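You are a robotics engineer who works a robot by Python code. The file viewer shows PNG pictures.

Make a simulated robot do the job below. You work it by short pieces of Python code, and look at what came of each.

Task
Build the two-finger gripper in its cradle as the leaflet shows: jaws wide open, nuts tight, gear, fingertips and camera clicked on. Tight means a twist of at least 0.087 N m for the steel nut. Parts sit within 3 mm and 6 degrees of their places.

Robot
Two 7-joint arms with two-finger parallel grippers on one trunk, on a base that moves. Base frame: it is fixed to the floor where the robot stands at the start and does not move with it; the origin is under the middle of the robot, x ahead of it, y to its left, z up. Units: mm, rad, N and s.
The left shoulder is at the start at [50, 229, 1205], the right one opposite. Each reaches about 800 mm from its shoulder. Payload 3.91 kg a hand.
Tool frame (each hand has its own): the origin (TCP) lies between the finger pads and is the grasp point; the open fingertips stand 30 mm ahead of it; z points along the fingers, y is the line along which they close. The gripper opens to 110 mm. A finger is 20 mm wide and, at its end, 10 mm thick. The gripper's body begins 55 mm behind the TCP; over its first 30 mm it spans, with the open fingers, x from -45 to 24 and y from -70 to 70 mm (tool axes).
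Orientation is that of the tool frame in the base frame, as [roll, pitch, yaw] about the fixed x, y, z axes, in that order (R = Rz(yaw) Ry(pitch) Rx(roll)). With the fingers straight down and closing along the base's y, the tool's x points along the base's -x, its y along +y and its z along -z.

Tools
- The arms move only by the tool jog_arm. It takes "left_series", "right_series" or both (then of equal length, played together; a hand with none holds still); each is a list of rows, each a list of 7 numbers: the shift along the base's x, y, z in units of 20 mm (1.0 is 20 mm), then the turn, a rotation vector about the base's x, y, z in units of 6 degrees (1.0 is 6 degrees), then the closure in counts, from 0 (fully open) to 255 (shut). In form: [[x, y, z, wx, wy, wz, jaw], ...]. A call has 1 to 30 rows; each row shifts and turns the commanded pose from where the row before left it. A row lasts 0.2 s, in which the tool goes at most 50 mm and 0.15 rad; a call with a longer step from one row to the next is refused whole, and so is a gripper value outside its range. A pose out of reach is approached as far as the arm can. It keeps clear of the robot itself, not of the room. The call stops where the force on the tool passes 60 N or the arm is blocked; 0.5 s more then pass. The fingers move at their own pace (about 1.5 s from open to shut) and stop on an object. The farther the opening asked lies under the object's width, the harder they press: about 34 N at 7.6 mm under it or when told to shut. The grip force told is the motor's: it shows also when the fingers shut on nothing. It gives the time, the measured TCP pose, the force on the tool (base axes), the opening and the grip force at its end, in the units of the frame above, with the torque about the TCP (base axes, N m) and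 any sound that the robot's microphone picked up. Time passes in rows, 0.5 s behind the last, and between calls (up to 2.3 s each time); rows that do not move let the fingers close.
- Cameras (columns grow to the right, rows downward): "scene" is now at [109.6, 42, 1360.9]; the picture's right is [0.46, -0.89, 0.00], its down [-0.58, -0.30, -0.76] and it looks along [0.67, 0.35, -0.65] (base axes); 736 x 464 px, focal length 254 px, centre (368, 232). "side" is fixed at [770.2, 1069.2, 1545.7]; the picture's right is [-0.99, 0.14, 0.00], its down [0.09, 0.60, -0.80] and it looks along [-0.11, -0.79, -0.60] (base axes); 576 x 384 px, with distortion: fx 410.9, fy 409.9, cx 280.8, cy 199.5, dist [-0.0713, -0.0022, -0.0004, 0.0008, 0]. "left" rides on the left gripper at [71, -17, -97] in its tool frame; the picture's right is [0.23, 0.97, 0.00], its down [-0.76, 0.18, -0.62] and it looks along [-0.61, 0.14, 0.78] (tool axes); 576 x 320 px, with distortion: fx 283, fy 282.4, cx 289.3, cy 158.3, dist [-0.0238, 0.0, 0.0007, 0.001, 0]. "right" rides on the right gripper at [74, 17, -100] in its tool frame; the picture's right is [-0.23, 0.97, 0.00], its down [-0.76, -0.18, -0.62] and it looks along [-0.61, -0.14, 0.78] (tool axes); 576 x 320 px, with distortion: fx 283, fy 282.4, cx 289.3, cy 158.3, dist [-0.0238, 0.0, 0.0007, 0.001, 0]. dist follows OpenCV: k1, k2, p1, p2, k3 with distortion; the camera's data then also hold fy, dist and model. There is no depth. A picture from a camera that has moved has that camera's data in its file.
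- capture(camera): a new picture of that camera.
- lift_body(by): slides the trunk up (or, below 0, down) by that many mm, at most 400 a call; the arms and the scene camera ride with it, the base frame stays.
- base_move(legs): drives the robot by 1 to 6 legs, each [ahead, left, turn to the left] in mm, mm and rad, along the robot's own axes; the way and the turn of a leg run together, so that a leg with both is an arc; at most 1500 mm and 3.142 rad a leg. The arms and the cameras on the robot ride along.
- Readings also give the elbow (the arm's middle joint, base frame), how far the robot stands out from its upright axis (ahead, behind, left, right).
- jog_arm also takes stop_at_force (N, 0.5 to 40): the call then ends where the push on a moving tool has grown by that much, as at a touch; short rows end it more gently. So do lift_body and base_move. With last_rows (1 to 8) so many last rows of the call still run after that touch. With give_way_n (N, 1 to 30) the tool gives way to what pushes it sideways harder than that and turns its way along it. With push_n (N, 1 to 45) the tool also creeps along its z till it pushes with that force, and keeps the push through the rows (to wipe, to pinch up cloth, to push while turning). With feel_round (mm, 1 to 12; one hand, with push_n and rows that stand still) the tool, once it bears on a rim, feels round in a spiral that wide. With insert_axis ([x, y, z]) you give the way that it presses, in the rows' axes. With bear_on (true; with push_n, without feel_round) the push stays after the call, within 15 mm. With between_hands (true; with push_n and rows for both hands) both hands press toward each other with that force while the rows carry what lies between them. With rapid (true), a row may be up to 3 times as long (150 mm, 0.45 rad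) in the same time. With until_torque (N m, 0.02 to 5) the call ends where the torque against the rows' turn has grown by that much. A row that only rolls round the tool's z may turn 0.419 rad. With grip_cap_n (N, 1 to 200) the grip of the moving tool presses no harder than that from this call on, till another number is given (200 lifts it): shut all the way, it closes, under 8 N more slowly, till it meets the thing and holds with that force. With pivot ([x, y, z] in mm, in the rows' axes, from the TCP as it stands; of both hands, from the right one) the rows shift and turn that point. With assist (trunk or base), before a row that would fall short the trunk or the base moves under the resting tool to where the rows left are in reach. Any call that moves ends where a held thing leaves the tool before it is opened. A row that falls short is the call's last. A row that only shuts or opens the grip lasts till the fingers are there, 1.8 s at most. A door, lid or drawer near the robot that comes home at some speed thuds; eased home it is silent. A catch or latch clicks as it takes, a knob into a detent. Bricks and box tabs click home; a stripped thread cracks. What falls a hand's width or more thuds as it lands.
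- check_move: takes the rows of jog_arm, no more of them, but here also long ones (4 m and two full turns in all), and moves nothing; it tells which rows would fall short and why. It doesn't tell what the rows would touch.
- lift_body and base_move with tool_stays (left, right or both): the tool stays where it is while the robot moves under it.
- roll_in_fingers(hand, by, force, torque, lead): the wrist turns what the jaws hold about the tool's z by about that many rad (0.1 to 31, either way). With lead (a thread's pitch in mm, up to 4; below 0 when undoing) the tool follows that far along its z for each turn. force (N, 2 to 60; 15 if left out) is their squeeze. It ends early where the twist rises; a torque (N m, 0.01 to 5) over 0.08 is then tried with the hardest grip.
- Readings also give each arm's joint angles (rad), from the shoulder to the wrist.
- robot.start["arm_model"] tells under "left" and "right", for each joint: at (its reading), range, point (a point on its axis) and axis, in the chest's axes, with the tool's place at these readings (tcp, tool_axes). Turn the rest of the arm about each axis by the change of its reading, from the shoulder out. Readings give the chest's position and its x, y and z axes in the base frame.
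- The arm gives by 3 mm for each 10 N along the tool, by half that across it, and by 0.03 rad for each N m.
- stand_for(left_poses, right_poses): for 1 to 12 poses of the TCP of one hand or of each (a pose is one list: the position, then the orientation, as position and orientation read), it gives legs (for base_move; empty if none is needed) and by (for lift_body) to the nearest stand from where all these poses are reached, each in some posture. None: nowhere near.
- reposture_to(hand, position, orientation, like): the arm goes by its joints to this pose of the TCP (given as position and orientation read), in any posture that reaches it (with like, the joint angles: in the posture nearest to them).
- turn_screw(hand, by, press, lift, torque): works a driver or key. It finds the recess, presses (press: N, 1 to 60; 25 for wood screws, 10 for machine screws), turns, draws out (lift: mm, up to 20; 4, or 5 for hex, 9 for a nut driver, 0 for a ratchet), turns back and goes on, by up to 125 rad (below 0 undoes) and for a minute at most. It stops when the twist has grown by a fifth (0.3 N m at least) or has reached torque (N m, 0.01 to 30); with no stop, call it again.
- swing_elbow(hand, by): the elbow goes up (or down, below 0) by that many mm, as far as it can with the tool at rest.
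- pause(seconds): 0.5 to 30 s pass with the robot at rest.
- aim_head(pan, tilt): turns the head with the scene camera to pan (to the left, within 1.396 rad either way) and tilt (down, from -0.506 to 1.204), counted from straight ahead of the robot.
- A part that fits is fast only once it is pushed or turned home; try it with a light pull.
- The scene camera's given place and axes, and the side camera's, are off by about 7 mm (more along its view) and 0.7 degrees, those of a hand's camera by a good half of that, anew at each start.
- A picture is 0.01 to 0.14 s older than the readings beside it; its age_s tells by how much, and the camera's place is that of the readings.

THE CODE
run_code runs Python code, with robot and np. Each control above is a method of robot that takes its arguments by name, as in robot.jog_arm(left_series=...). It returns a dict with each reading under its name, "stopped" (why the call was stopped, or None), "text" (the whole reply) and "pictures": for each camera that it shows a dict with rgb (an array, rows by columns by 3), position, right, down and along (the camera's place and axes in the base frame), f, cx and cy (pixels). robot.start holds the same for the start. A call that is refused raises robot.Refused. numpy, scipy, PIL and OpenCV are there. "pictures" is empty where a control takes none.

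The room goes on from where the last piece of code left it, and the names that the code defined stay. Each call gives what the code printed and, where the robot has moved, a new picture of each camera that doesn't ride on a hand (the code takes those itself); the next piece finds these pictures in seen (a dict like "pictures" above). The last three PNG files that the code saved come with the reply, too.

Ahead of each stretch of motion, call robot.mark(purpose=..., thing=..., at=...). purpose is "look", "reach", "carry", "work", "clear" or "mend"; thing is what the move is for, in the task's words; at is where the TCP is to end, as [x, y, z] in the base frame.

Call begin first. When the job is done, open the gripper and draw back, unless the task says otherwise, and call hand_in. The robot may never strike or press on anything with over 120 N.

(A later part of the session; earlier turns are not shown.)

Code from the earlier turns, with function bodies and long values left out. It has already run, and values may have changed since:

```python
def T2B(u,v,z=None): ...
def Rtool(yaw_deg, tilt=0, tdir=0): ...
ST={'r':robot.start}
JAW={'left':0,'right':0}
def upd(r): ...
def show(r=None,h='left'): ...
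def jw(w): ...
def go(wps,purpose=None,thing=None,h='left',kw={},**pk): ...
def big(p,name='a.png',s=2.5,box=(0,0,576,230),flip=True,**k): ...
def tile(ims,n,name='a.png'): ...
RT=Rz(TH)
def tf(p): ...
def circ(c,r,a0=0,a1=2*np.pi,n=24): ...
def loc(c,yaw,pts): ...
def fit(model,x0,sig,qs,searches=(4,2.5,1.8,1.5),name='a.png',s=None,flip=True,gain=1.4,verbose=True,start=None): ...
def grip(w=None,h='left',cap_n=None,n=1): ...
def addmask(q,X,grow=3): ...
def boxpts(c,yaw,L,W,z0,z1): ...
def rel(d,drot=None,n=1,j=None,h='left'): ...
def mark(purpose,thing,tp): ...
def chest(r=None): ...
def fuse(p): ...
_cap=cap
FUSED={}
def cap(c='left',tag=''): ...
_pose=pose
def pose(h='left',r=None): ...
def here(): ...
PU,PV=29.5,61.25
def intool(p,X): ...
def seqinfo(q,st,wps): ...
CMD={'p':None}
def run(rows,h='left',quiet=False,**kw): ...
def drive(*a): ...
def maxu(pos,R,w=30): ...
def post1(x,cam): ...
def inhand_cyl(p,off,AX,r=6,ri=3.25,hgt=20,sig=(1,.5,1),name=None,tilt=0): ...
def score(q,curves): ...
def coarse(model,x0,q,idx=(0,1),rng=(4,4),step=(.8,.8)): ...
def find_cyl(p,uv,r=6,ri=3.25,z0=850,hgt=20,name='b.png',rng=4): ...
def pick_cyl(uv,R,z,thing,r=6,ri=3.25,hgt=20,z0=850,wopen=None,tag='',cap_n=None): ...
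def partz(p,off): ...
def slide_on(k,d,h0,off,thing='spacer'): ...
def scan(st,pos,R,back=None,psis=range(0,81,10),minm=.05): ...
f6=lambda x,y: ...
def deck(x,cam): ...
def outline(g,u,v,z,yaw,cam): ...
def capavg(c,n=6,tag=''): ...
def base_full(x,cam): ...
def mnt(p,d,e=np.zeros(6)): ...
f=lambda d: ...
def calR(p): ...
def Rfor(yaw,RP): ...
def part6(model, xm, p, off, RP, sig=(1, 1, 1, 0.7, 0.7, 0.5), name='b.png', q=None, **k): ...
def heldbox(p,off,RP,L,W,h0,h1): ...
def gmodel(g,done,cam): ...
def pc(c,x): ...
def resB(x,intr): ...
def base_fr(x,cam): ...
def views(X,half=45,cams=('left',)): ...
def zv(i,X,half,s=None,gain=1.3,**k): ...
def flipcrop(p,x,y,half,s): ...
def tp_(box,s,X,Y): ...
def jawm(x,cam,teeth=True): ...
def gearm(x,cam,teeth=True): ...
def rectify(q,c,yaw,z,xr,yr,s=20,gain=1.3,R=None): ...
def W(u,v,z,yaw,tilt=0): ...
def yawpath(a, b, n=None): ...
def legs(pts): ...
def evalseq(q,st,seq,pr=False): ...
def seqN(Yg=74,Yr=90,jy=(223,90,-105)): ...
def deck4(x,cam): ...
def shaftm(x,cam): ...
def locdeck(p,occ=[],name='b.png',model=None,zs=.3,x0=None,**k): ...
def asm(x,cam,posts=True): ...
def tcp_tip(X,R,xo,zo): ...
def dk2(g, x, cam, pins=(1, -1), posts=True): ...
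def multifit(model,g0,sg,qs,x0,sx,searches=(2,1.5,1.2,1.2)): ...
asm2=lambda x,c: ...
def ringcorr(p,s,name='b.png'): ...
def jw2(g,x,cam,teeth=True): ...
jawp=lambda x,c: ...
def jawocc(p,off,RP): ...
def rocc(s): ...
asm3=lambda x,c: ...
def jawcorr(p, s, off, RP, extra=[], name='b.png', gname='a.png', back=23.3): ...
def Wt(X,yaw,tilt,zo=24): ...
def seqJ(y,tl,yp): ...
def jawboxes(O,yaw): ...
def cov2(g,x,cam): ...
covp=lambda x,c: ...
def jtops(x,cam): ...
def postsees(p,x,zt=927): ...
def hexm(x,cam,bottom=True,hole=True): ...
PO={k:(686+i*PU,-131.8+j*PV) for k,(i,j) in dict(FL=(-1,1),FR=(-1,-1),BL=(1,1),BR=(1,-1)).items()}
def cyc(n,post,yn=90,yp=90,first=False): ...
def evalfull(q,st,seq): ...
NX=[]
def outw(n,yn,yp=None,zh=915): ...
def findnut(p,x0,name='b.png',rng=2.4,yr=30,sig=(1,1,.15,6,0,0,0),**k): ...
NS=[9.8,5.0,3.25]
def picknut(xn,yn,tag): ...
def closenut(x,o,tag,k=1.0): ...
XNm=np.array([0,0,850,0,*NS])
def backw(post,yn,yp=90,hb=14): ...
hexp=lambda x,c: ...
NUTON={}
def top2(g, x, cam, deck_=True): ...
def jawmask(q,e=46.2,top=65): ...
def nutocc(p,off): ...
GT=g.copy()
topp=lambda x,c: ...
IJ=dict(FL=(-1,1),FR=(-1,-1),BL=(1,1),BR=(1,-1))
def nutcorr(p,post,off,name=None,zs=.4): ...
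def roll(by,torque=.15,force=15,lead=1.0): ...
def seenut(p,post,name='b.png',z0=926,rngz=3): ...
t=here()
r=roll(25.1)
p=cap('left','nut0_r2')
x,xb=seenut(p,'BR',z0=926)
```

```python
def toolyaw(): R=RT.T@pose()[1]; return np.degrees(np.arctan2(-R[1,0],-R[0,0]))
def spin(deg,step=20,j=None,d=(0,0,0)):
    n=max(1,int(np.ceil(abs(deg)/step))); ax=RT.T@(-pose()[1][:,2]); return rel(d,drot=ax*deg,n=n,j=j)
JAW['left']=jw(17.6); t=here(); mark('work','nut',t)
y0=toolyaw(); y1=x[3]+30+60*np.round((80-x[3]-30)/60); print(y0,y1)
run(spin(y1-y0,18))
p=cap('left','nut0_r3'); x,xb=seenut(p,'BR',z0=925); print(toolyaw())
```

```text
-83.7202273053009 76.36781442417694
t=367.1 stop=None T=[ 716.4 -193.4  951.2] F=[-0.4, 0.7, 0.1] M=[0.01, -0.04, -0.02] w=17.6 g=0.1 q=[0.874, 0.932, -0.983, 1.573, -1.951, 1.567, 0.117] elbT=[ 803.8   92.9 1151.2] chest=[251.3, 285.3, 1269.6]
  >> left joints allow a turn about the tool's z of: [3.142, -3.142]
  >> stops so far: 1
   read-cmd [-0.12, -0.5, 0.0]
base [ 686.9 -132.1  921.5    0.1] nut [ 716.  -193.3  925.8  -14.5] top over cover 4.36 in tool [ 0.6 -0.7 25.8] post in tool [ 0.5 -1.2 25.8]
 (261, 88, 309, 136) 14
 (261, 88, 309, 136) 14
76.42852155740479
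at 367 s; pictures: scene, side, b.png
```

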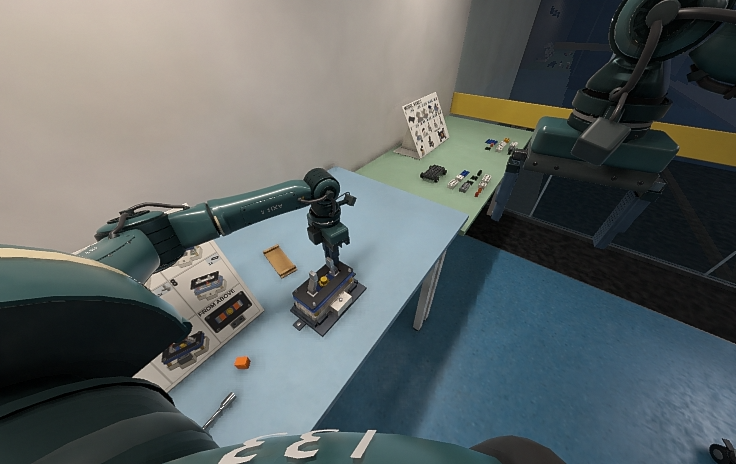

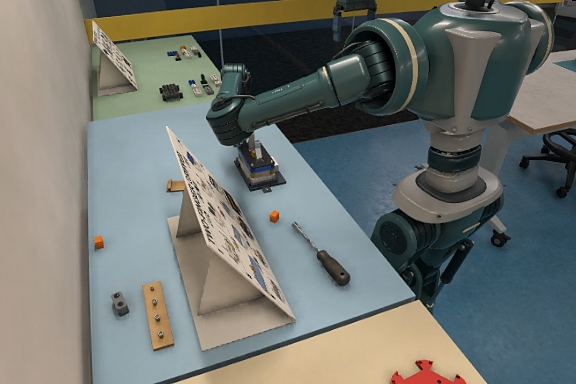

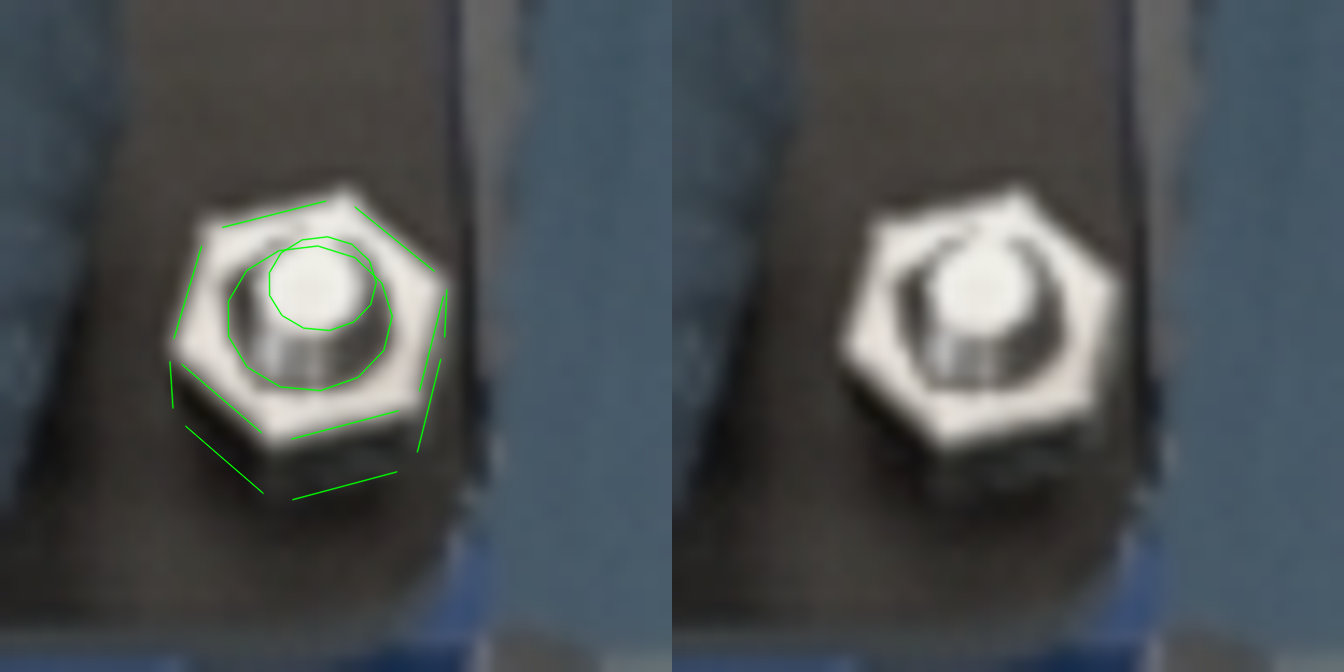

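```python
grip(cap_n=200)
y0=toolyaw(); r=run(spin(-45,3),until_torque=.15); print('turned',toolyaw()-y0)
p=cap('left','nut0_t'); x2,xb=seenut(p,'BR',z0=925); print('nut turned',(x2[3]-x[3]+30)%60-30)
```

```text
t=367.6 stop=None T=[ 716.1 -193.9  950.7] F=[0.3, 0.0, 0.2] M=[0.04, -0.1, -0.06] w=9.0 g=34.1 q=[0.874, 0.93, -0.984, 1.571, -1.951, 1.567, 0.119] elbT=[ 804.5   95.9 1150.8] chest=[251.3, 285.1, 1269.6]
  >> left joints allow a turn about the tool's z of: [3.142, -3.142]
  >> stops so far: 1
   read-cmd [-0.42, -0.94, -0.5]
t=368.7 stop=stopped in row 4 (left hand): the torque grew by the amount asked; the commanded pose is now the measured one T=[ 715.  -193.6  952.7] F=[0.3, 1.3, -0.4] M=[0.03, -0.06, -0.08] w=8.9 g=34.0 q=[0.88, 0.932, -0.995, 1.573, -1.953, 1.566, 0.044] elbT=[ 806.3   93.7 1152. ] chest=[251.3, 285.1, 1269.6]
  >> left joints allow a turn about the tool's z of: [2.967, -3.316]
  >> stops so far: 1
  >> stopped in row 4 (left hand): the torque grew by the amount asked; the commanded pose is now the measured one
turned -4.583662361046578
base [ 685.3 -131.8  921.    -0. ] nut [ 714.6 -193.   925.1  -18.1] top over cover 4.07 in tool [ 0.2 -0.2 26.4] post in tool [ 0.1 -0.3 26.4]
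 (262, 89, 310, 137) 14
 (262, 89, 310, 137) 14
nut turned -3.613294912214677
at 369 s; pictures: scene, side, b.png
```

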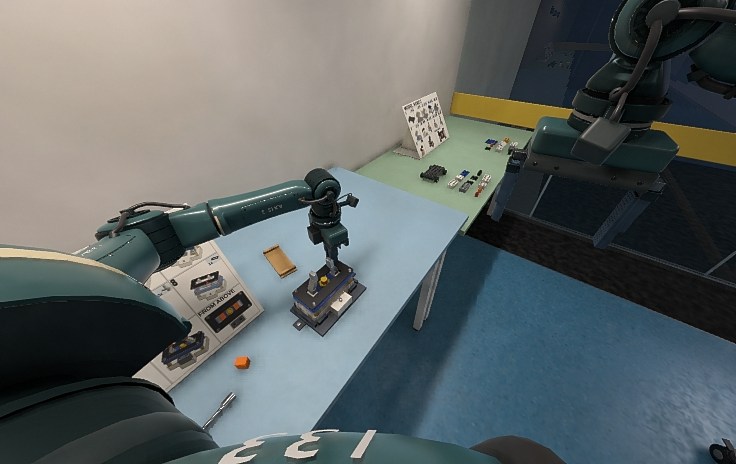

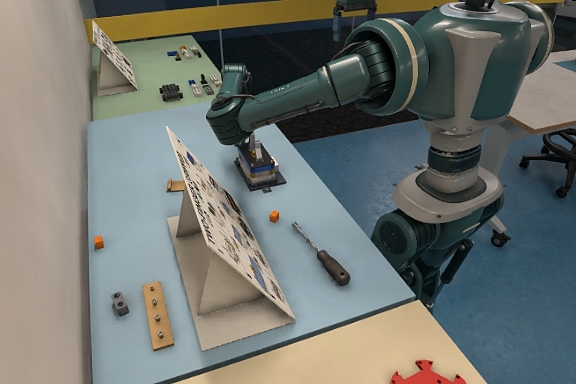

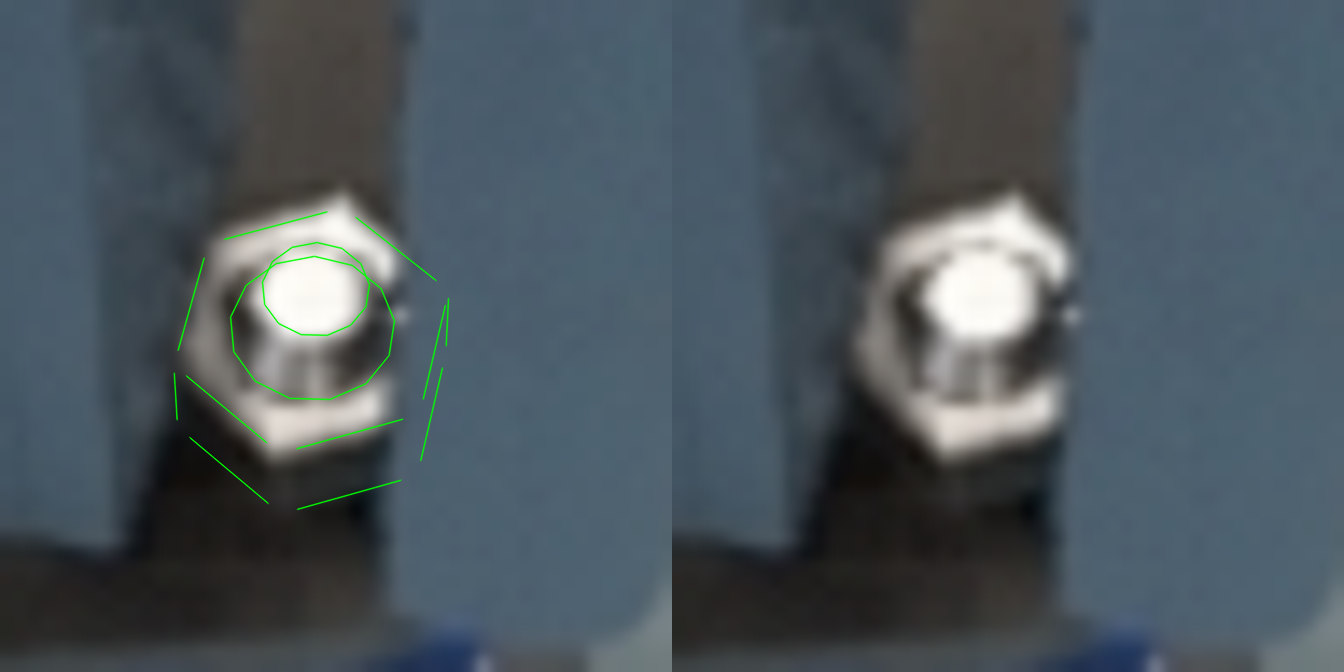

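```python
y0=toolyaw(); r=run(spin(-6,1)+rel((0,0,0),n=2),until_torque=.3); print('turned',toolyaw()-y0)
ms=[]
for _ in range(4):
    p=cap('left','nut0_t2'); ms.append(p['read']['left_torque'])
print(ms)
x3,xb=seenut(p,'BR',z0=925); print('nut turned',(x3[3]-x2[3]+30)%60-30)
```

```text
t=371.5 stop=None T=[ 715.1 -193.4  952.7] F=[-0.5, -0.1, 0.9] M=[0.0, 0.05, 0.13] w=9.1 g=34.1 q=[0.883, 0.937, -1.002, 1.576, -1.946, 1.557, -0.058] elbT=[ 805.4   93.5 1153.6] chest=[251.3, 285.1, 1269.6]
  >> left joints allow a turn about the tool's z of: [2.967, -3.316]
  >> stops so far: 1
   read-cmd [0.37, -0.45, 1.15]
turned -5.6850825074754425
[[0.0, 0.05, 0.13], [0.0, 0.05, 0.13], [0.0, 0.05, 0.13], [0.0, 0.05, 0.13]]
base [ 685.9 -131.6  922.2   -0.1] nut [ 715.2 -192.9  926.1  -14.4] top over cover 3.86 in tool [ 0.5 -0.5 26. ] post in tool [ 0.4 -0.6 26. ]
 (262, 88, 310, 136) 14
 (262, 88, 310, 136) 14
nut turned 3.678267347266207
at 372 s; pictures: scene, side, b.png
```

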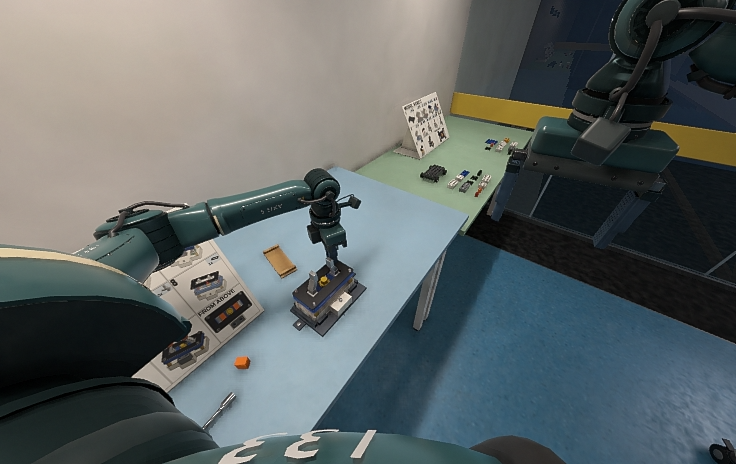

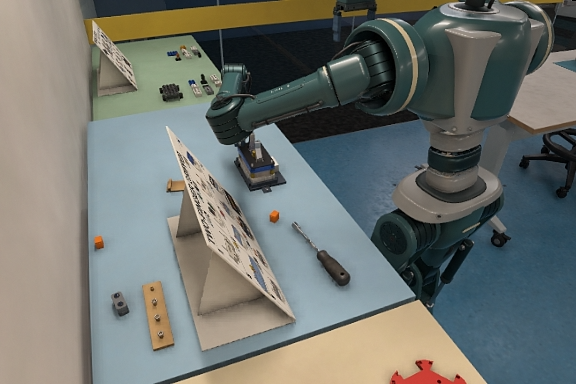

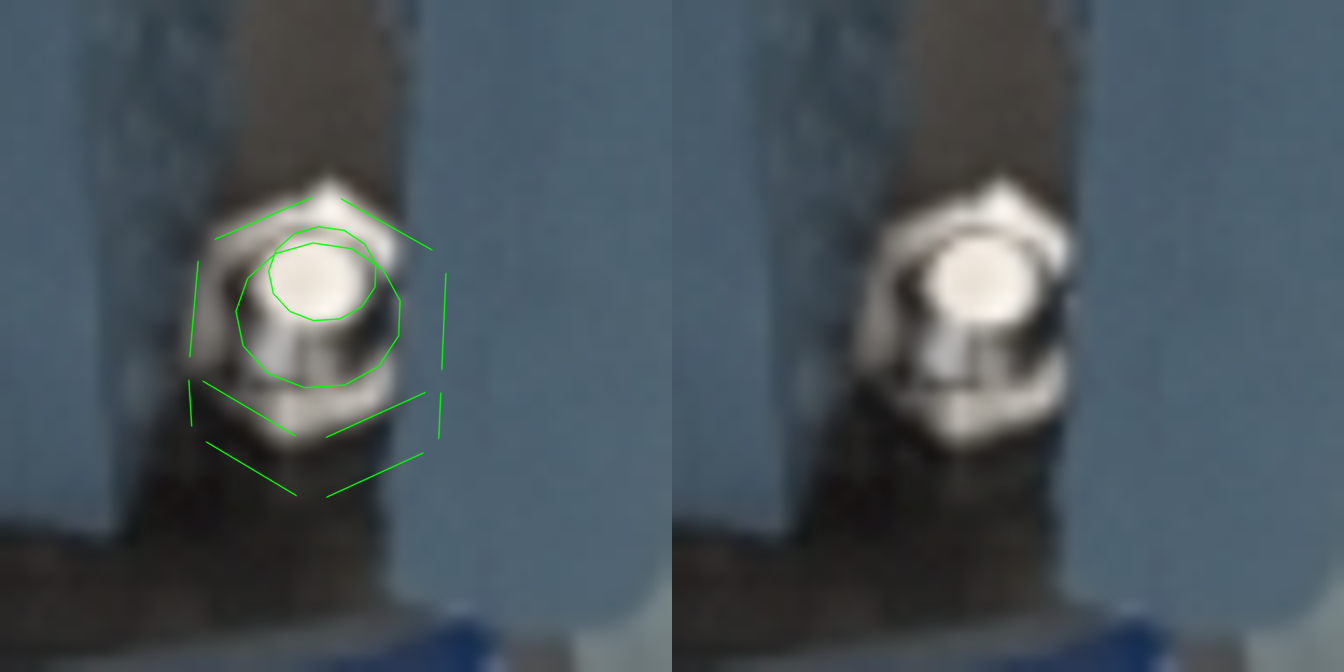

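```python
for _ in range(2):
    r=upd(robot.pause(seconds=.5)); print(r['left_torque'],r['left_gripper_width'])
print({k:v for k,v in r.items() if 'torque' in k or 'mean' in k})
qnow=np.array(ST['r']['left_joint angles'])
for order in(['FL','FR','BL'],['FL','BL','FR']):
    evalseq(qnow,chest(),[('up',[(720,-193,985,70)])]+sum([cyc(n,k) for n,k in zip((1,2,3),order)],[]),True)
```

```text
[0.05, 0.05, 0.1] 9.1
[-0.07, -0.03, 0.08] 9.1
{'left_mean force': [-0.43, 0.01, 0.35], 'left_torque': [-0.07, -0.03, 0.08], 'right_mean force': [0.16, -0.16, 0.16], 'right_torque': [-0.01, 0.02, -0.02]}
   up: m(0.38, 6) e0 psi106 fore85 up84 wr209 body171 cam285 tips195 dq0.03 [0.9, 1.0, -1.0, 1.6, -1.9, 1.6, 0.0]
   out1: m(0.38, 6) e0 psi17 fore39 up78 wr71 body45 cam109 tips105 dq0.18 [0.6, 1.8, -1.9, 1.1, -0.5, 0.7, -1.4]
   backFL: m(0.3, 4) e0 psi102 fore41 up67 wr71 body45 cam109 tips98 dq0.19 [0.7, 1.2, -0.8, 2.2, -1.9, 1.7, 0.7]
   out2: m(0.34, 4) e0 psi10 fore38 up72 wr71 body45 cam109 tips99 dq0.20 [0.6, 1.8, -2.0, 1.1, -0.3, 0.7, -1.6]
   backFR: m(0.15, 6) e0 psi119 fore36 up71 wr71 body45 cam109 tips105 dq0.22 [0.8, 0.8, -0.8, 1.7, -2.0, 1.9, 0.5]
   out3: m(0.17, 6) e0 psi1 fore36 up70 wr71 body45 cam109 tips106 dq0.26 [0.7, 1.8, -2.2, 1.0, -0.0, 0.7, -1.8]
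   backBL: m(0.29, 6) e0 psi104 fore30 up63 wr71 body44 cam109 tips88 dq0.30 [0.4, 1.2, -0.4, 2.1, -1.9, 1.7, 0.5]
   up: m(0.38, 6) e0 psi106 fore85 up84 wr209 body171 cam285 tips195 dq0.03 [0.9, 1.0, -1.0, 1.6, -1.9, 1.6, 0.0]
   out1: m(0.38, 6) e0 psi17 fore39 up78 wr71 body45 cam109 tips105 dq0.18 [0.6, 1.8, -1.9, 1.1, -0.5, 0.7, -1.4]
   backFL: m(0.3, 4) e0 psi102 fore41 up67 wr71 body45 cam109 tips98 dq0.19 [0.7, 1.2, -0.8, 2.2, -1.9, 1.7, 0.7]
   out2: m(0.34, 4) e0 psi10 fore38 up72 wr71 body45 cam109 tips99 dq0.20 [0.6, 1.8, -2.0, 1.1, -0.3, 0.7, -1.6]
   backBL: m(0.36, 6) e0 psi98 fore36 up70 wr72 body44 cam109 tips88 dq0.22 [0.5, 1.3, -0.6, 2.1, -1.8, 1.6, 0.5]
   out3: m(0.33, 3) e0 psi1 fore36 up72 wr71 body45 cam109 tips91 dq0.26 [0.7, 1.8, -2.2, 1.0, -0.0, 0.7, -1.8]
   backFR: m(0.09, 6) e0 psi125 fore30 up67 wr71 body45 cam109 tips105 dq0.30 [0.8, 0.7, -0.7, 1.7, -2.1, 1.9, 0.5]
at 373 s; pictures: scene, side
```

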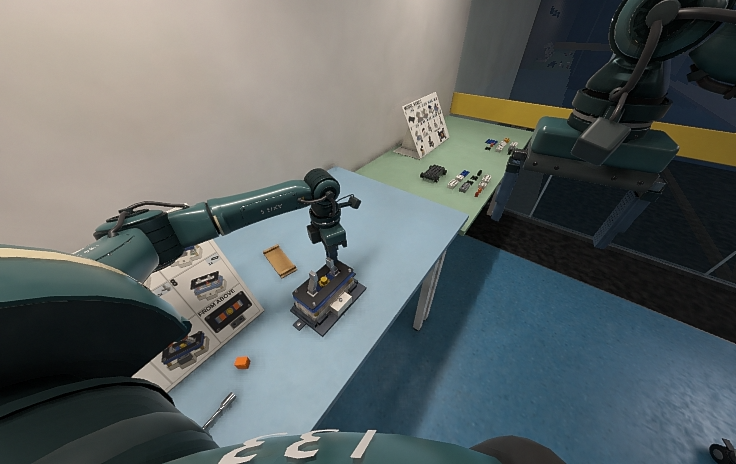

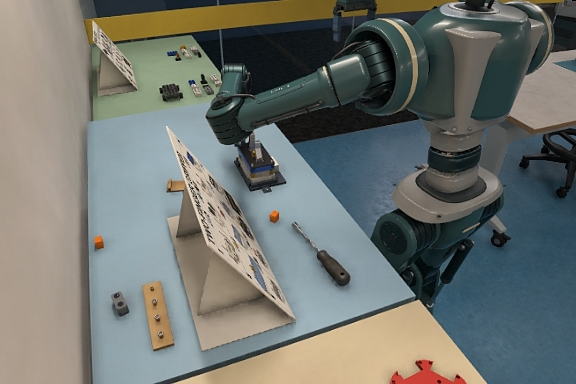

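```python
y0=toolyaw(); r=run(spin(-10,2),until_torque=.2); print('turned',toolyaw()-y0)
for _ in range(2):
    r=upd(robot.pause(seconds=.5)); print(r['left_torque'],r['left_gripper_width'])
p=cap('left','nut0_t3'); x4,xb=seenut(p,'BR',z0=925); print('nut turned',(x4[3]-x3[3]+30)%60-30)
```

```text
t=374.6 stop=None T=[ 715.1 -193.4  952.7] F=[-0.3, -0.9, 0.2] M=[0.03, -0.09, 0.23] w=9.4 g=33.8 q=[0.895, 0.939, -1.019, 1.576, -1.943, 1.552, -0.223] elbT=[ 805.7   93.5 1155.5] chest=[251.2, 285.1, 1269.6]
  >> left joints allow a turn about the tool's z of: [2.793, -3.491]
  >> stops so far: 1
   read-cmd [0.44, 0.66, 0.52]
turned 0.0
[-0.02, -0.07, 0.11] 9.3
[0.01, -0.02, 0.12] 9.3
base [ 684.9 -131.2  920.3   -0.1] nut [ 714.4 -192.6  924.7  -24. ] top over cover 4.43 in tool [-0.2  0.3 27.5] post in tool [-0.2  0.3 27.5]
 (263, 89, 311, 137) 14
 (263, 89, 311, 137) 14
nut turned -9.611537424765068
at 376 s; pictures: scene, side, b.png
```

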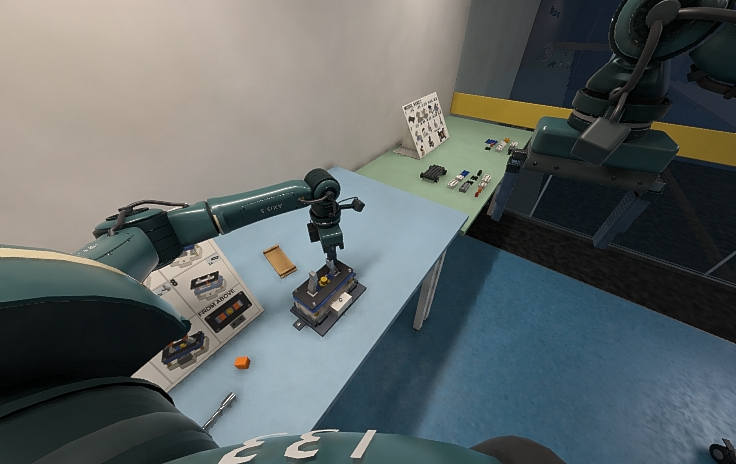

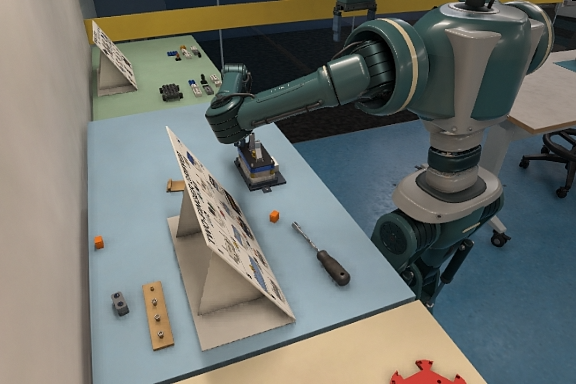

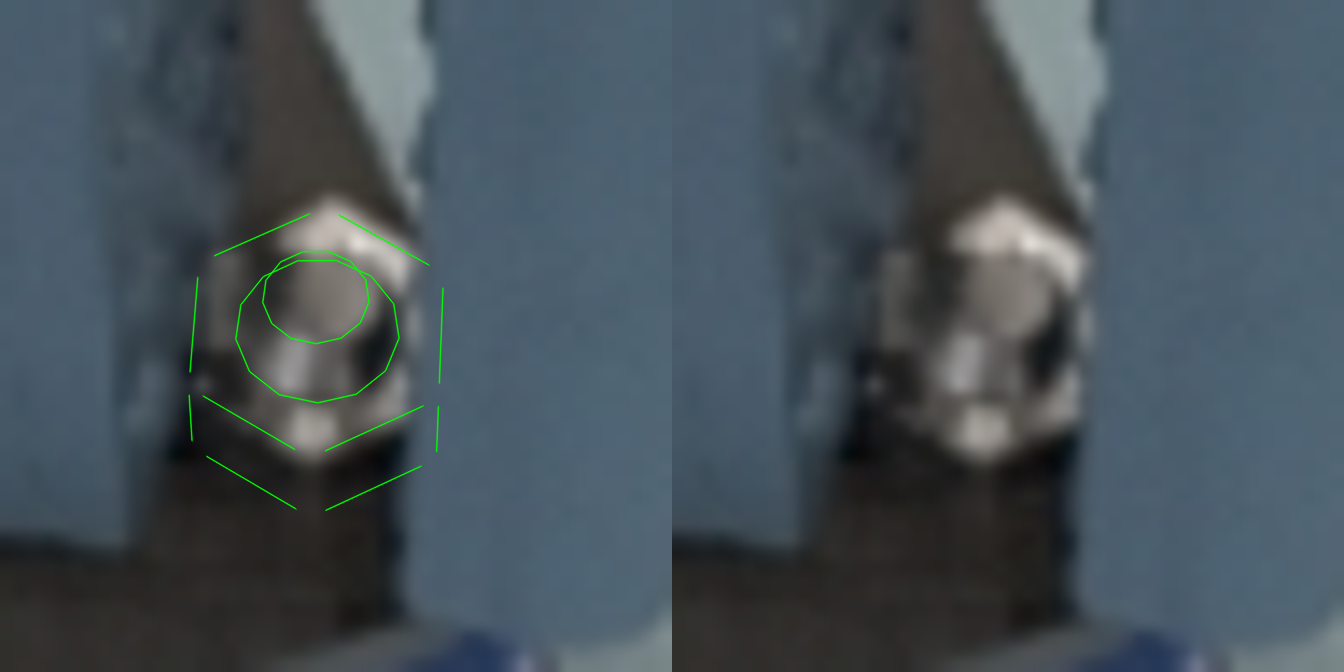

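```python
def pose(h='left',r=None):
    if r is None and h=='left' and 'k2' in FUSED and FUSED['k2'][0]==(tuple(ST['r']['left_position']),tuple(ST['r']['left_orientation'])): return FUSED['k2'][1]
    return _pose(h,r)
def cap(c='left',tag=''):
    p=_cap(c,tag)
    if c=='left': fuse(p); FUSED['k2']=((tuple(ST['r']['left_position']),tuple(ST['r']['left_orientation'])),p['tool'])
    return p
NUTON['BR']=1
def leavew(post,n,yn,zh=914):
    t=here(); y0=toolyaw(); u,v=NX[n][:2]; Y=lambda f:y0+(yn-y0)*f
    if post[0]=='B': w=[W(t[0],t[1],t[2]+22,y0),W(t[0]+25,t[1],995,Y(.1)),W(850,min(-135,(t[1]-135)/2),1012,Y(.45))]
    elif post=='FR': w=[W(t[0],t[1],t[2]+22,y0),W(t[0]+5,t[1]-12,1000,Y(.1)),W(725,-215,1005,Y(.25)),W(850,-175,1012,Y(.5))]
    else: w=[W(t[0],t[1],t[2]+22,y0),W(t[0]+4,t[1]+8,1012,Y(.15)),W(735,-65,1016,Y(.3)),W(850,-135,1015,Y(.55))]
    return w+[W(1030,-105,985,Y(.9)),W(1045,60,965,yn)+(jw(22),),W(u,v-25,zh+24,yn),W(u,v,zh,yn)]
def qcheck(wps): 
    q1,inf=seqinfo(np.array(ST['r']['left_joint angles']),chest(),wps); print(inf,q1.round(2)); return q1
t=here(); mark('clear','nut',t); grip(19)
yn=90; wps=leavew('BR',1,yn); qcheck(wps)
go(wps,'reach','nut',vmax=36,blend=14)
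p=cap('left','nut1_hover'); big(p,'a.png',2.5,(0,0,576,320))
xn=findnut(p,[*NX[1][:2],870.7,0,*NS]); print(intool(p,xn[:3]))
x2_=findnut(p,[*NX[2][:2],870.7,0,*NS],name='c.png')
```

```text
t=376.1 stop=None T=[ 715.1 -193.4  952.7] F=[-0.7, -0.2, 1.0] M=[0.0, 0.0, 0.01] w=19.5 g=0.2 q=[0.895, 0.941, -1.019, 1.576, -1.941, 1.552, -0.227] elbT=[ 804.1   93.2 1152.8] chest=[251.3, 285.1, 1269.6]
  >> left joints allow a turn about the tool's z of: [2.793, -3.491]
  >> stops so far: 1
   read-cmd [0.37, -0.45, 1.15]
m(0.39, 6) e0 psi20 fore45 up81 oth44 dq0.17 [0.6, 1.8, -1.8] [ 0.6  1.9 -1.8  1.2 -0.5  0.7 -1.4]
t=381.1 stop=None T=[1040.3  272.5  912.5] F=[0.9, 0.8, -0.3] M=[0.03, 0.01, -0.01] w=21.4 g=0.0 q=[0.545, 1.843, -1.808, 1.185, -0.503, 0.695, -1.408] elbT=[ 836.8  295.9 1321.6] chest=[251.3, 285.1, 1269.6]
  >> left joints allow a turn about the tool's z of: [1.745, -5.061]
  >> stops so far: 1
   read-cmd [0.93, -1.09, -0.35]
   err [0.56, -0.64, -1.5] [-0.09, 0.13, -0.31]
fit [1039.58, 272.58, 870.69, 28.72, 9.8, 5.0, 3.25] 
  sd [0.11, 0.14, 0.15, 3.19, 0.0, 0.0, 0.0] med px 0.14
[ 0.4 -0.2 41.8]
fit [1039.2, 314.38, 870.7, 26.06, 9.8, 5.0, 3.25] 
  sd [0.13, 0.19, 0.15, 4.55, 0.0, 0.0, 0.0] med px 0.13
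at 381 s; pictures: scene, side, a.png, b.png, c.png
```

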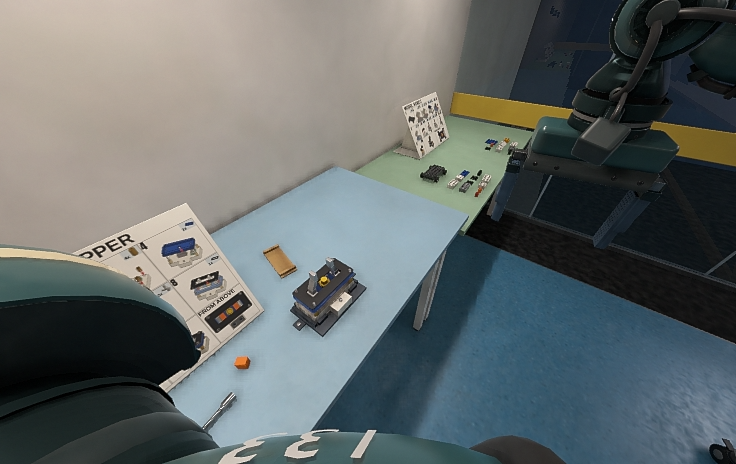

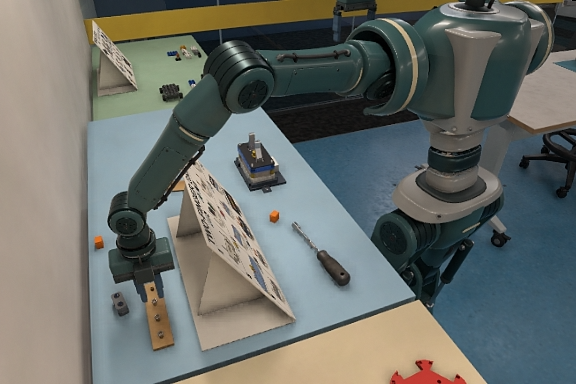

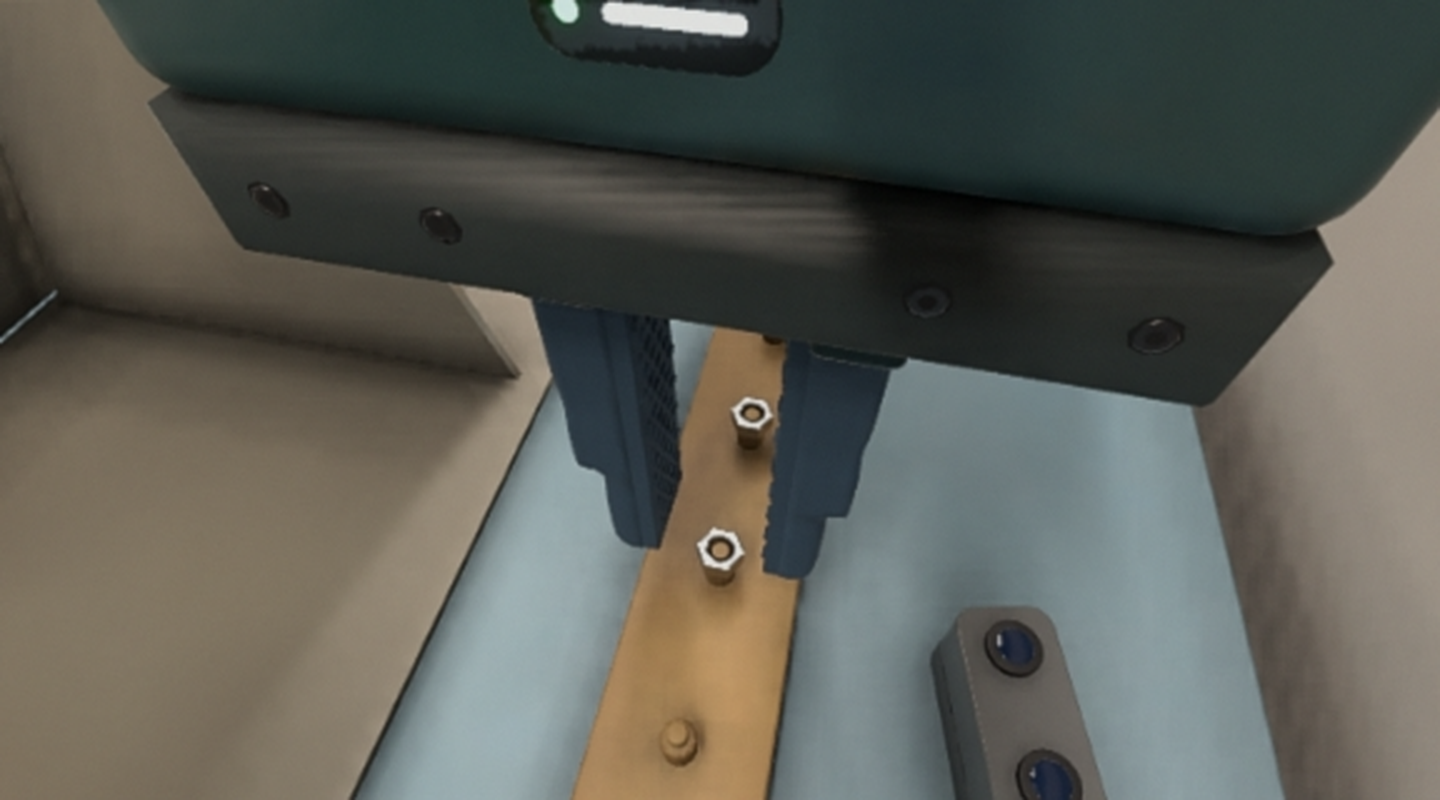

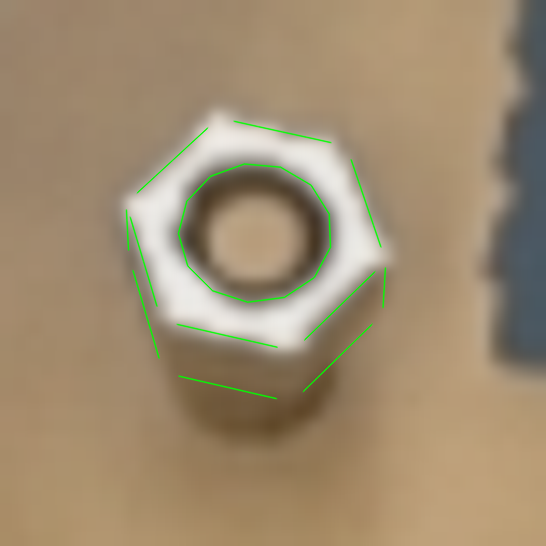

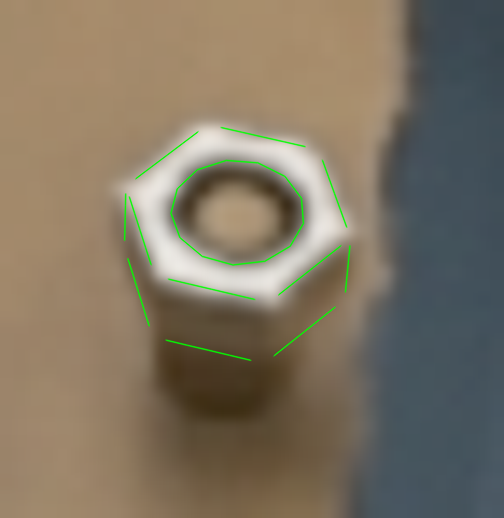

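```python
def picknut(xn,yn,tag):
    Rn=Rtool(yn); go([(T2B(xn[0],xn[1],896.2),Rn,jw(17))],'reach','nut',vmax=10,kw=dict(stop_at_force=6))
    p=cap('left',tag+'_pre'); x=findnut(p,xn,name=None,yr=6,sig=(1,1,.5,4,0,0,0)); o=intool(p,x[:3]); print('nut top in tool',o); return p,x,o
yn=120; p,x,o=picknut(xn,yn,'nut1')
if abs(o[0])<2.5 and abs(o[1])<2.5: p,x,off,RP=closenut(x,o,'nut1')
```

```text
t=383.0 stop=None T=[1039.8  273.9  895.7] F=[-0.3, 0.3, 0.4] M=[-0.03, 0.0, -0.01] w=17.9 g=0.0 q=[0.44, 1.794, -1.777, 1.157, -0.403, 0.656, -0.934] elbT=[ 839.4  288.  1313.1] chest=[251.3, 285.1, 1269.6]
  >> left joints allow a turn about the tool's z of: [2.269, -4.538]
  >> stops so far: 1
   read-cmd [0.3, 0.7, -0.91]
   err [0.2, 1.3, -0.5] [0.26, -0.2, 0.12]
fit [1040.11, 273.17, 870.6, 32.03, 9.8, 5.0, 3.25] 
  sd [0.21, 0.24, 0.51, 2.52, 0.0, 0.0, 0.0] med px 0.12
nut top in tool [ 0.8  0.2 25.8]
t=384.2 stop=None T=[1041.8  271.8  896.2] F=[-0.4, 0.3, 0.4] M=[-0.04, 0.04, -0.05] w=9.0 g=33.8 q=[0.44, 1.792, -1.773, 1.155, -0.405, 0.658, -0.932] elbT=[ 839.9  284.1 1312.1] chest=[251.3, 285.1, 1269.6]
  >> left joints allow a turn about the tool's z of: [2.269, -4.538]
  >> stops so far: 1
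   read-cmd [2.14, -0.74, -0.47]
fit [1040.63, 273.0, 870.59, 32.32, 9.8, 5.0, 3.25] 
  sd [0.32, 0.29, 0.48, 6.25, 0.0, 0.0, 0.0] med px 0.13
nut top in tool [-0.4  0.1 26. ]
at 384 s; pictures: scene, side, b.png
```

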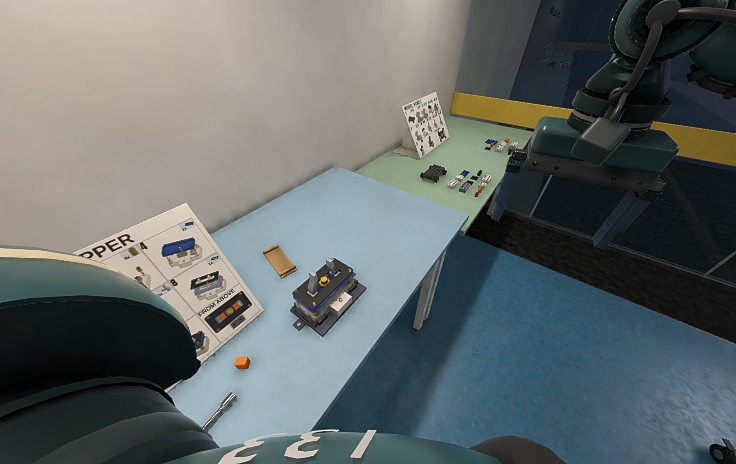

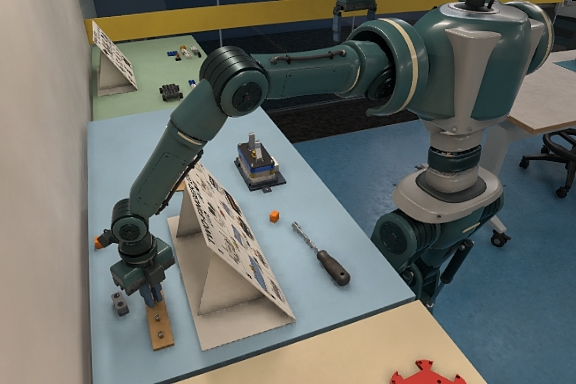

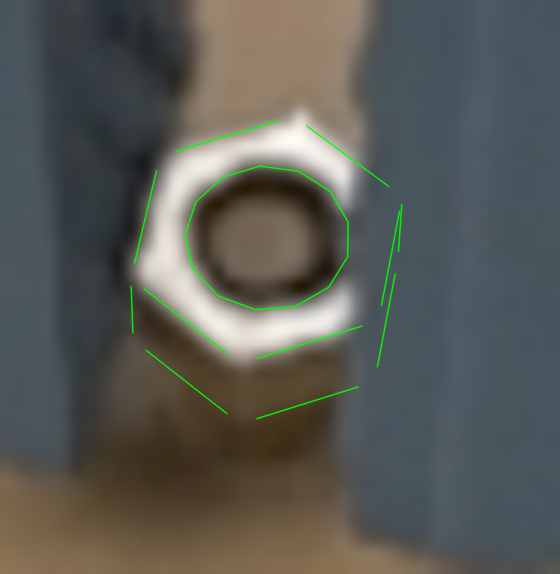

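```python
wps=backw('FL',yn,112); qcheck(wps)
robot.mark(purpose='carry',thing='nut',at=[round(float(k),1) for k in T2B(*PO['FL'],955)])
go(wps,vmax=36,blend=14)
p=cap('left','nut1_over'); big(p,'a.png',2.5,(0,0,576,320))
o1,RP1=part6(hexp,XNm,p,off,RP,sig=(.6,.3,.3,1,.3,3),name=None,searches=(1.5,1.2,1.0)); off=(off+o1)/2
d,h=nutcorr(p,'FL',off,name='b.png')
```

```text
m(0.31, 4) e0 psi106 fore34 up62 oth35 dq0.24 [0.5, 1.1, -0.7] [ 0.5  1.1 -0.7  2.2 -2.   1.7  1. ]
t=389.9 stop=None T=[656.6 -70.5 973.5] F=[-0.3, 0.2, 0.1] M=[-0.01, 0.01, 0.0] w=9.0 g=33.7 q=[0.532, 1.157, -0.766, 2.166, -1.97, 1.614, 1.054] elbT=[ 830.7  176.2 1158.5] chest=[251.2, 285.2, 1269.8]
  >> left joints allow a turn about the tool's z of: [4.014, -2.094]
  >> stops so far: 1
   read-cmd [1.32, 0.13, 0.75]
   err [0.14, 0.08, 0.8] [-0.05, 0.07, -0.19]
held part moved [0.13, -0.04, -0.02] [0.06, 0.0, 0.17] -> at [656.94, -69.33, 947.3] tilt/yaw [0.0, 0.38, 24.21]
base [ 685.2 -132.2  920.2   -0.1] nut corr [-1.1 -1.6] axis corr [-1.2 -1.2] nut bottom over post top 15.09 tilt [-0.1  0. ]
at 390 s; pictures: scene, side, a.png, b.png
```

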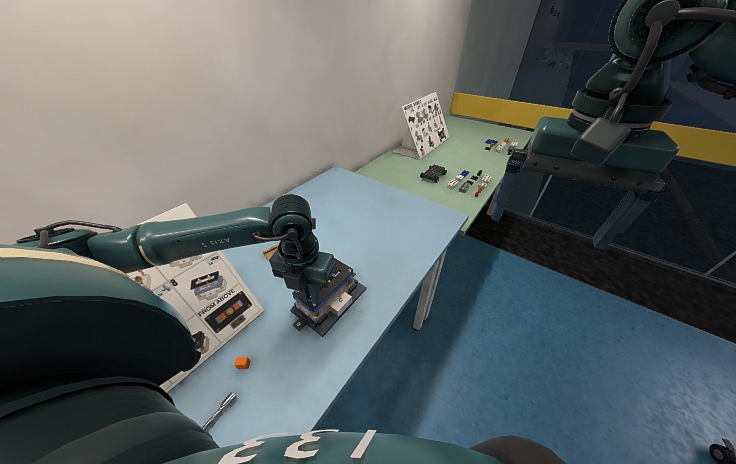

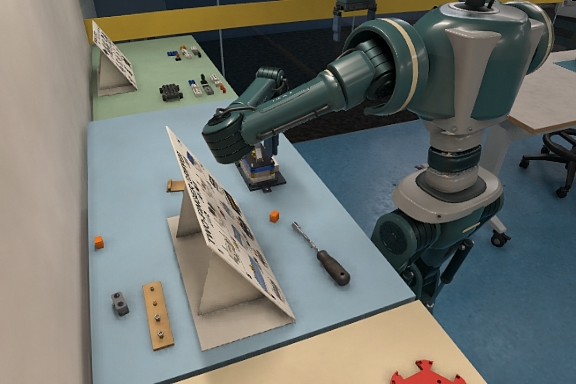

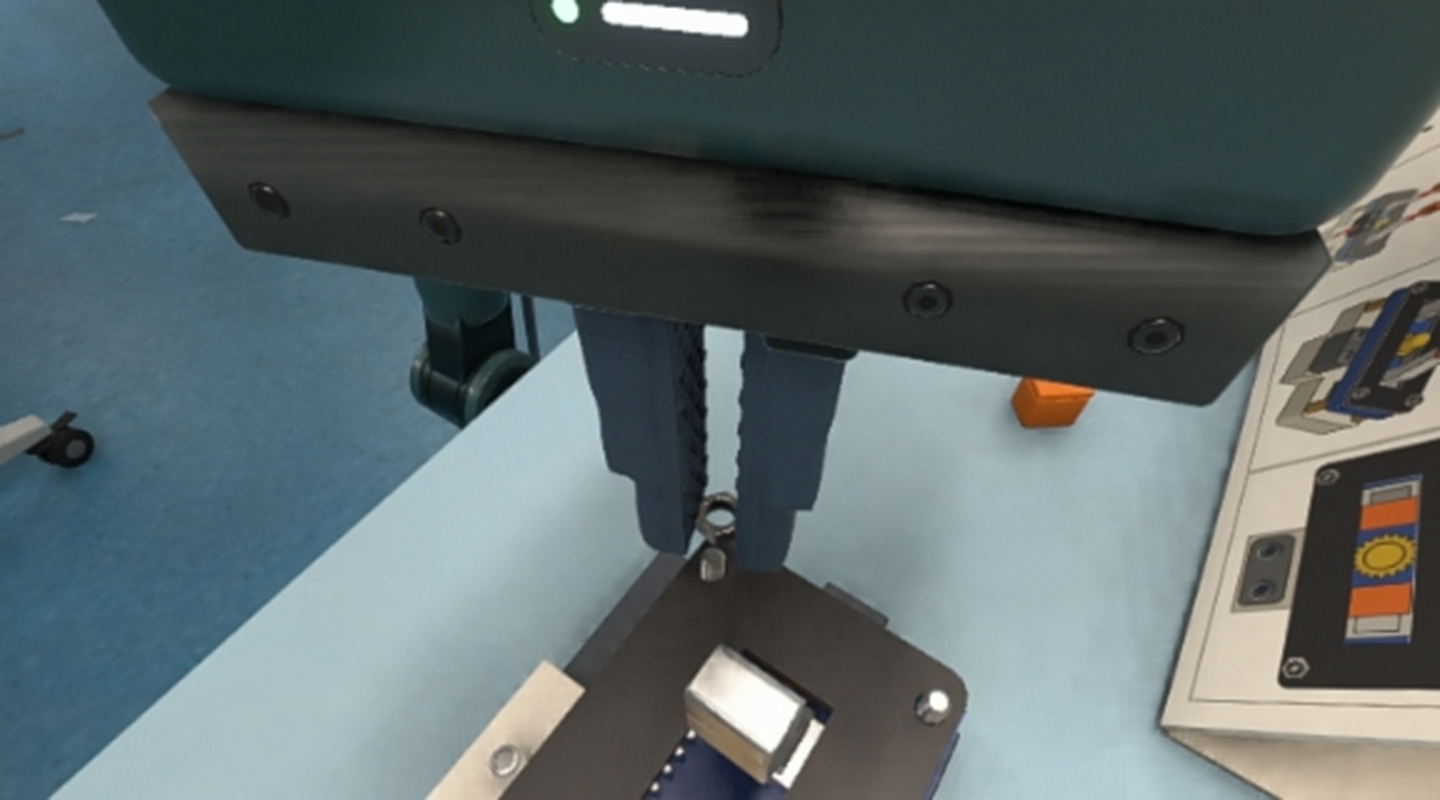

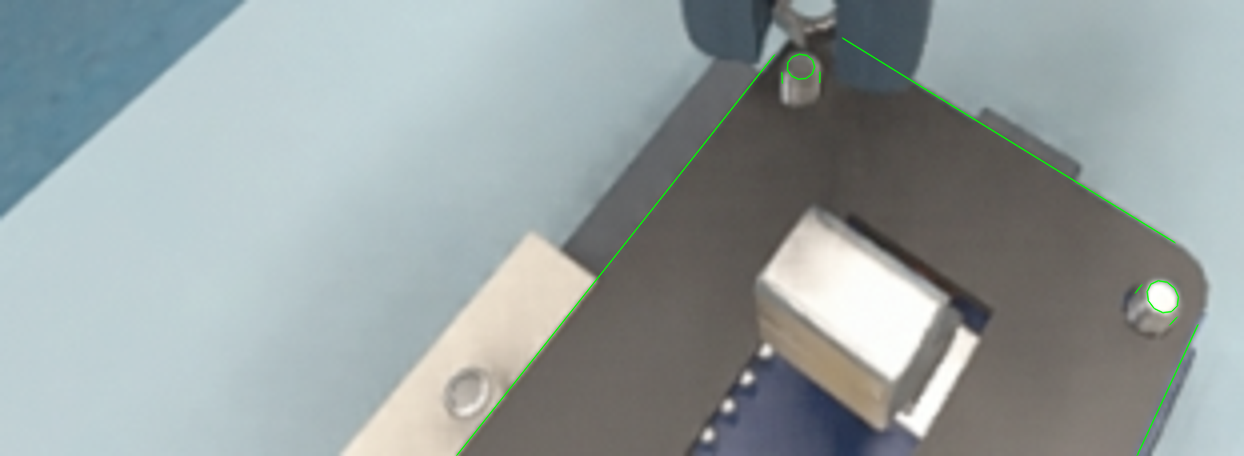

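```python
def setnut(post,d,h,tag):
    run(rel((d[0],d[1],-(h-3.5)),n=2))
    p=cap('left',tag+'_over2'); d,h=nutcorr(p,post,off)
    if np.abs(d).max()>1.3:
        run(rel((d[0]*.8,d[1]*.8,-(h-2))),quiet=True); p=cap('left',tag+'_over3'); d,h=nutcorr(p,post,off)
    r=run(rel((d[0]*.85,d[1]*.85,-1.0))+rel((0,0,-(h+6)),n=12),stop_at_force=3)
    p=cap('left',tag+'_on'); o1,RP1=part6(hexp,XNm,p,off,RP,sig=(.6,.3,.3,1,.3,3),name='b.png',searches=(1.5,1.2,1.0)); d,h=nutcorr(p,post,o1); return d,h
d,h=setnut('FL',d,h,'nut1')
```

```text
t=390.7 stop=None T=[655.5 -73.  960.9] F=[0.7, 0.5, 0.1] M=[0.0, 0.02, 0.0] w=9.0 g=34.2 q=[0.52, 1.136, -0.782, 2.143, -2.0, 1.597, 1.051] elbT=[ 829.2  174.6 1151.5] chest=[251.3, 285.1, 1269.8]
  >> left joints allow a turn about the tool's z of: [4.014, -2.094]
  >> stops so far: 1
   read-cmd [1.29, -0.84, -0.26]
base [ 685.8 -132.7  919.9    0. ] nut corr [0.7 0.7] axis corr [0.5 1.1] nut bottom over post top 3.17 tilt [-0.1 -0. ]
t=393.0 stop=stopped in row 9 (left hand): the force on the tool changed by as much as was asked; the commanded pose now lies on the row's line, as far along as the tool got T=[655.9 -72.6 954.9] F=[0.1, -0.6, -0.7] M=[0.01, 0.01, 0.0] w=8.9 g=34.3 q=[0.508, 1.134, -0.791, 2.136, -2.016, 1.581, 1.047] elbT=[ 827.9  173.9 1152.3] chest=[251.3, 285.1, 1269.8]
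  >> left joints allow a turn about the tool's z of: [4.014, -2.269]
  >> stops so far: 1
  >> stopped in row 9 (left hand): the force on the tool changed by as much as was asked; the commanded pose now lies on the row's line, as far along as the tool got
held part moved [0.08, -0.06, -0.02] [0.28, 0.01, 0.02] -> at [655.42, -71.27, 929.3] tilt/yaw [0.21, 0.33, 24.03]
base [ 684.9 -131.9  920.2   -0. ] nut corr [0.  0.6] axis corr [-0.1  0.9] nut bottom over post top -2.96 tilt [-0.1 -0. ]
at 393 s; pictures: scene, side, b.png
```

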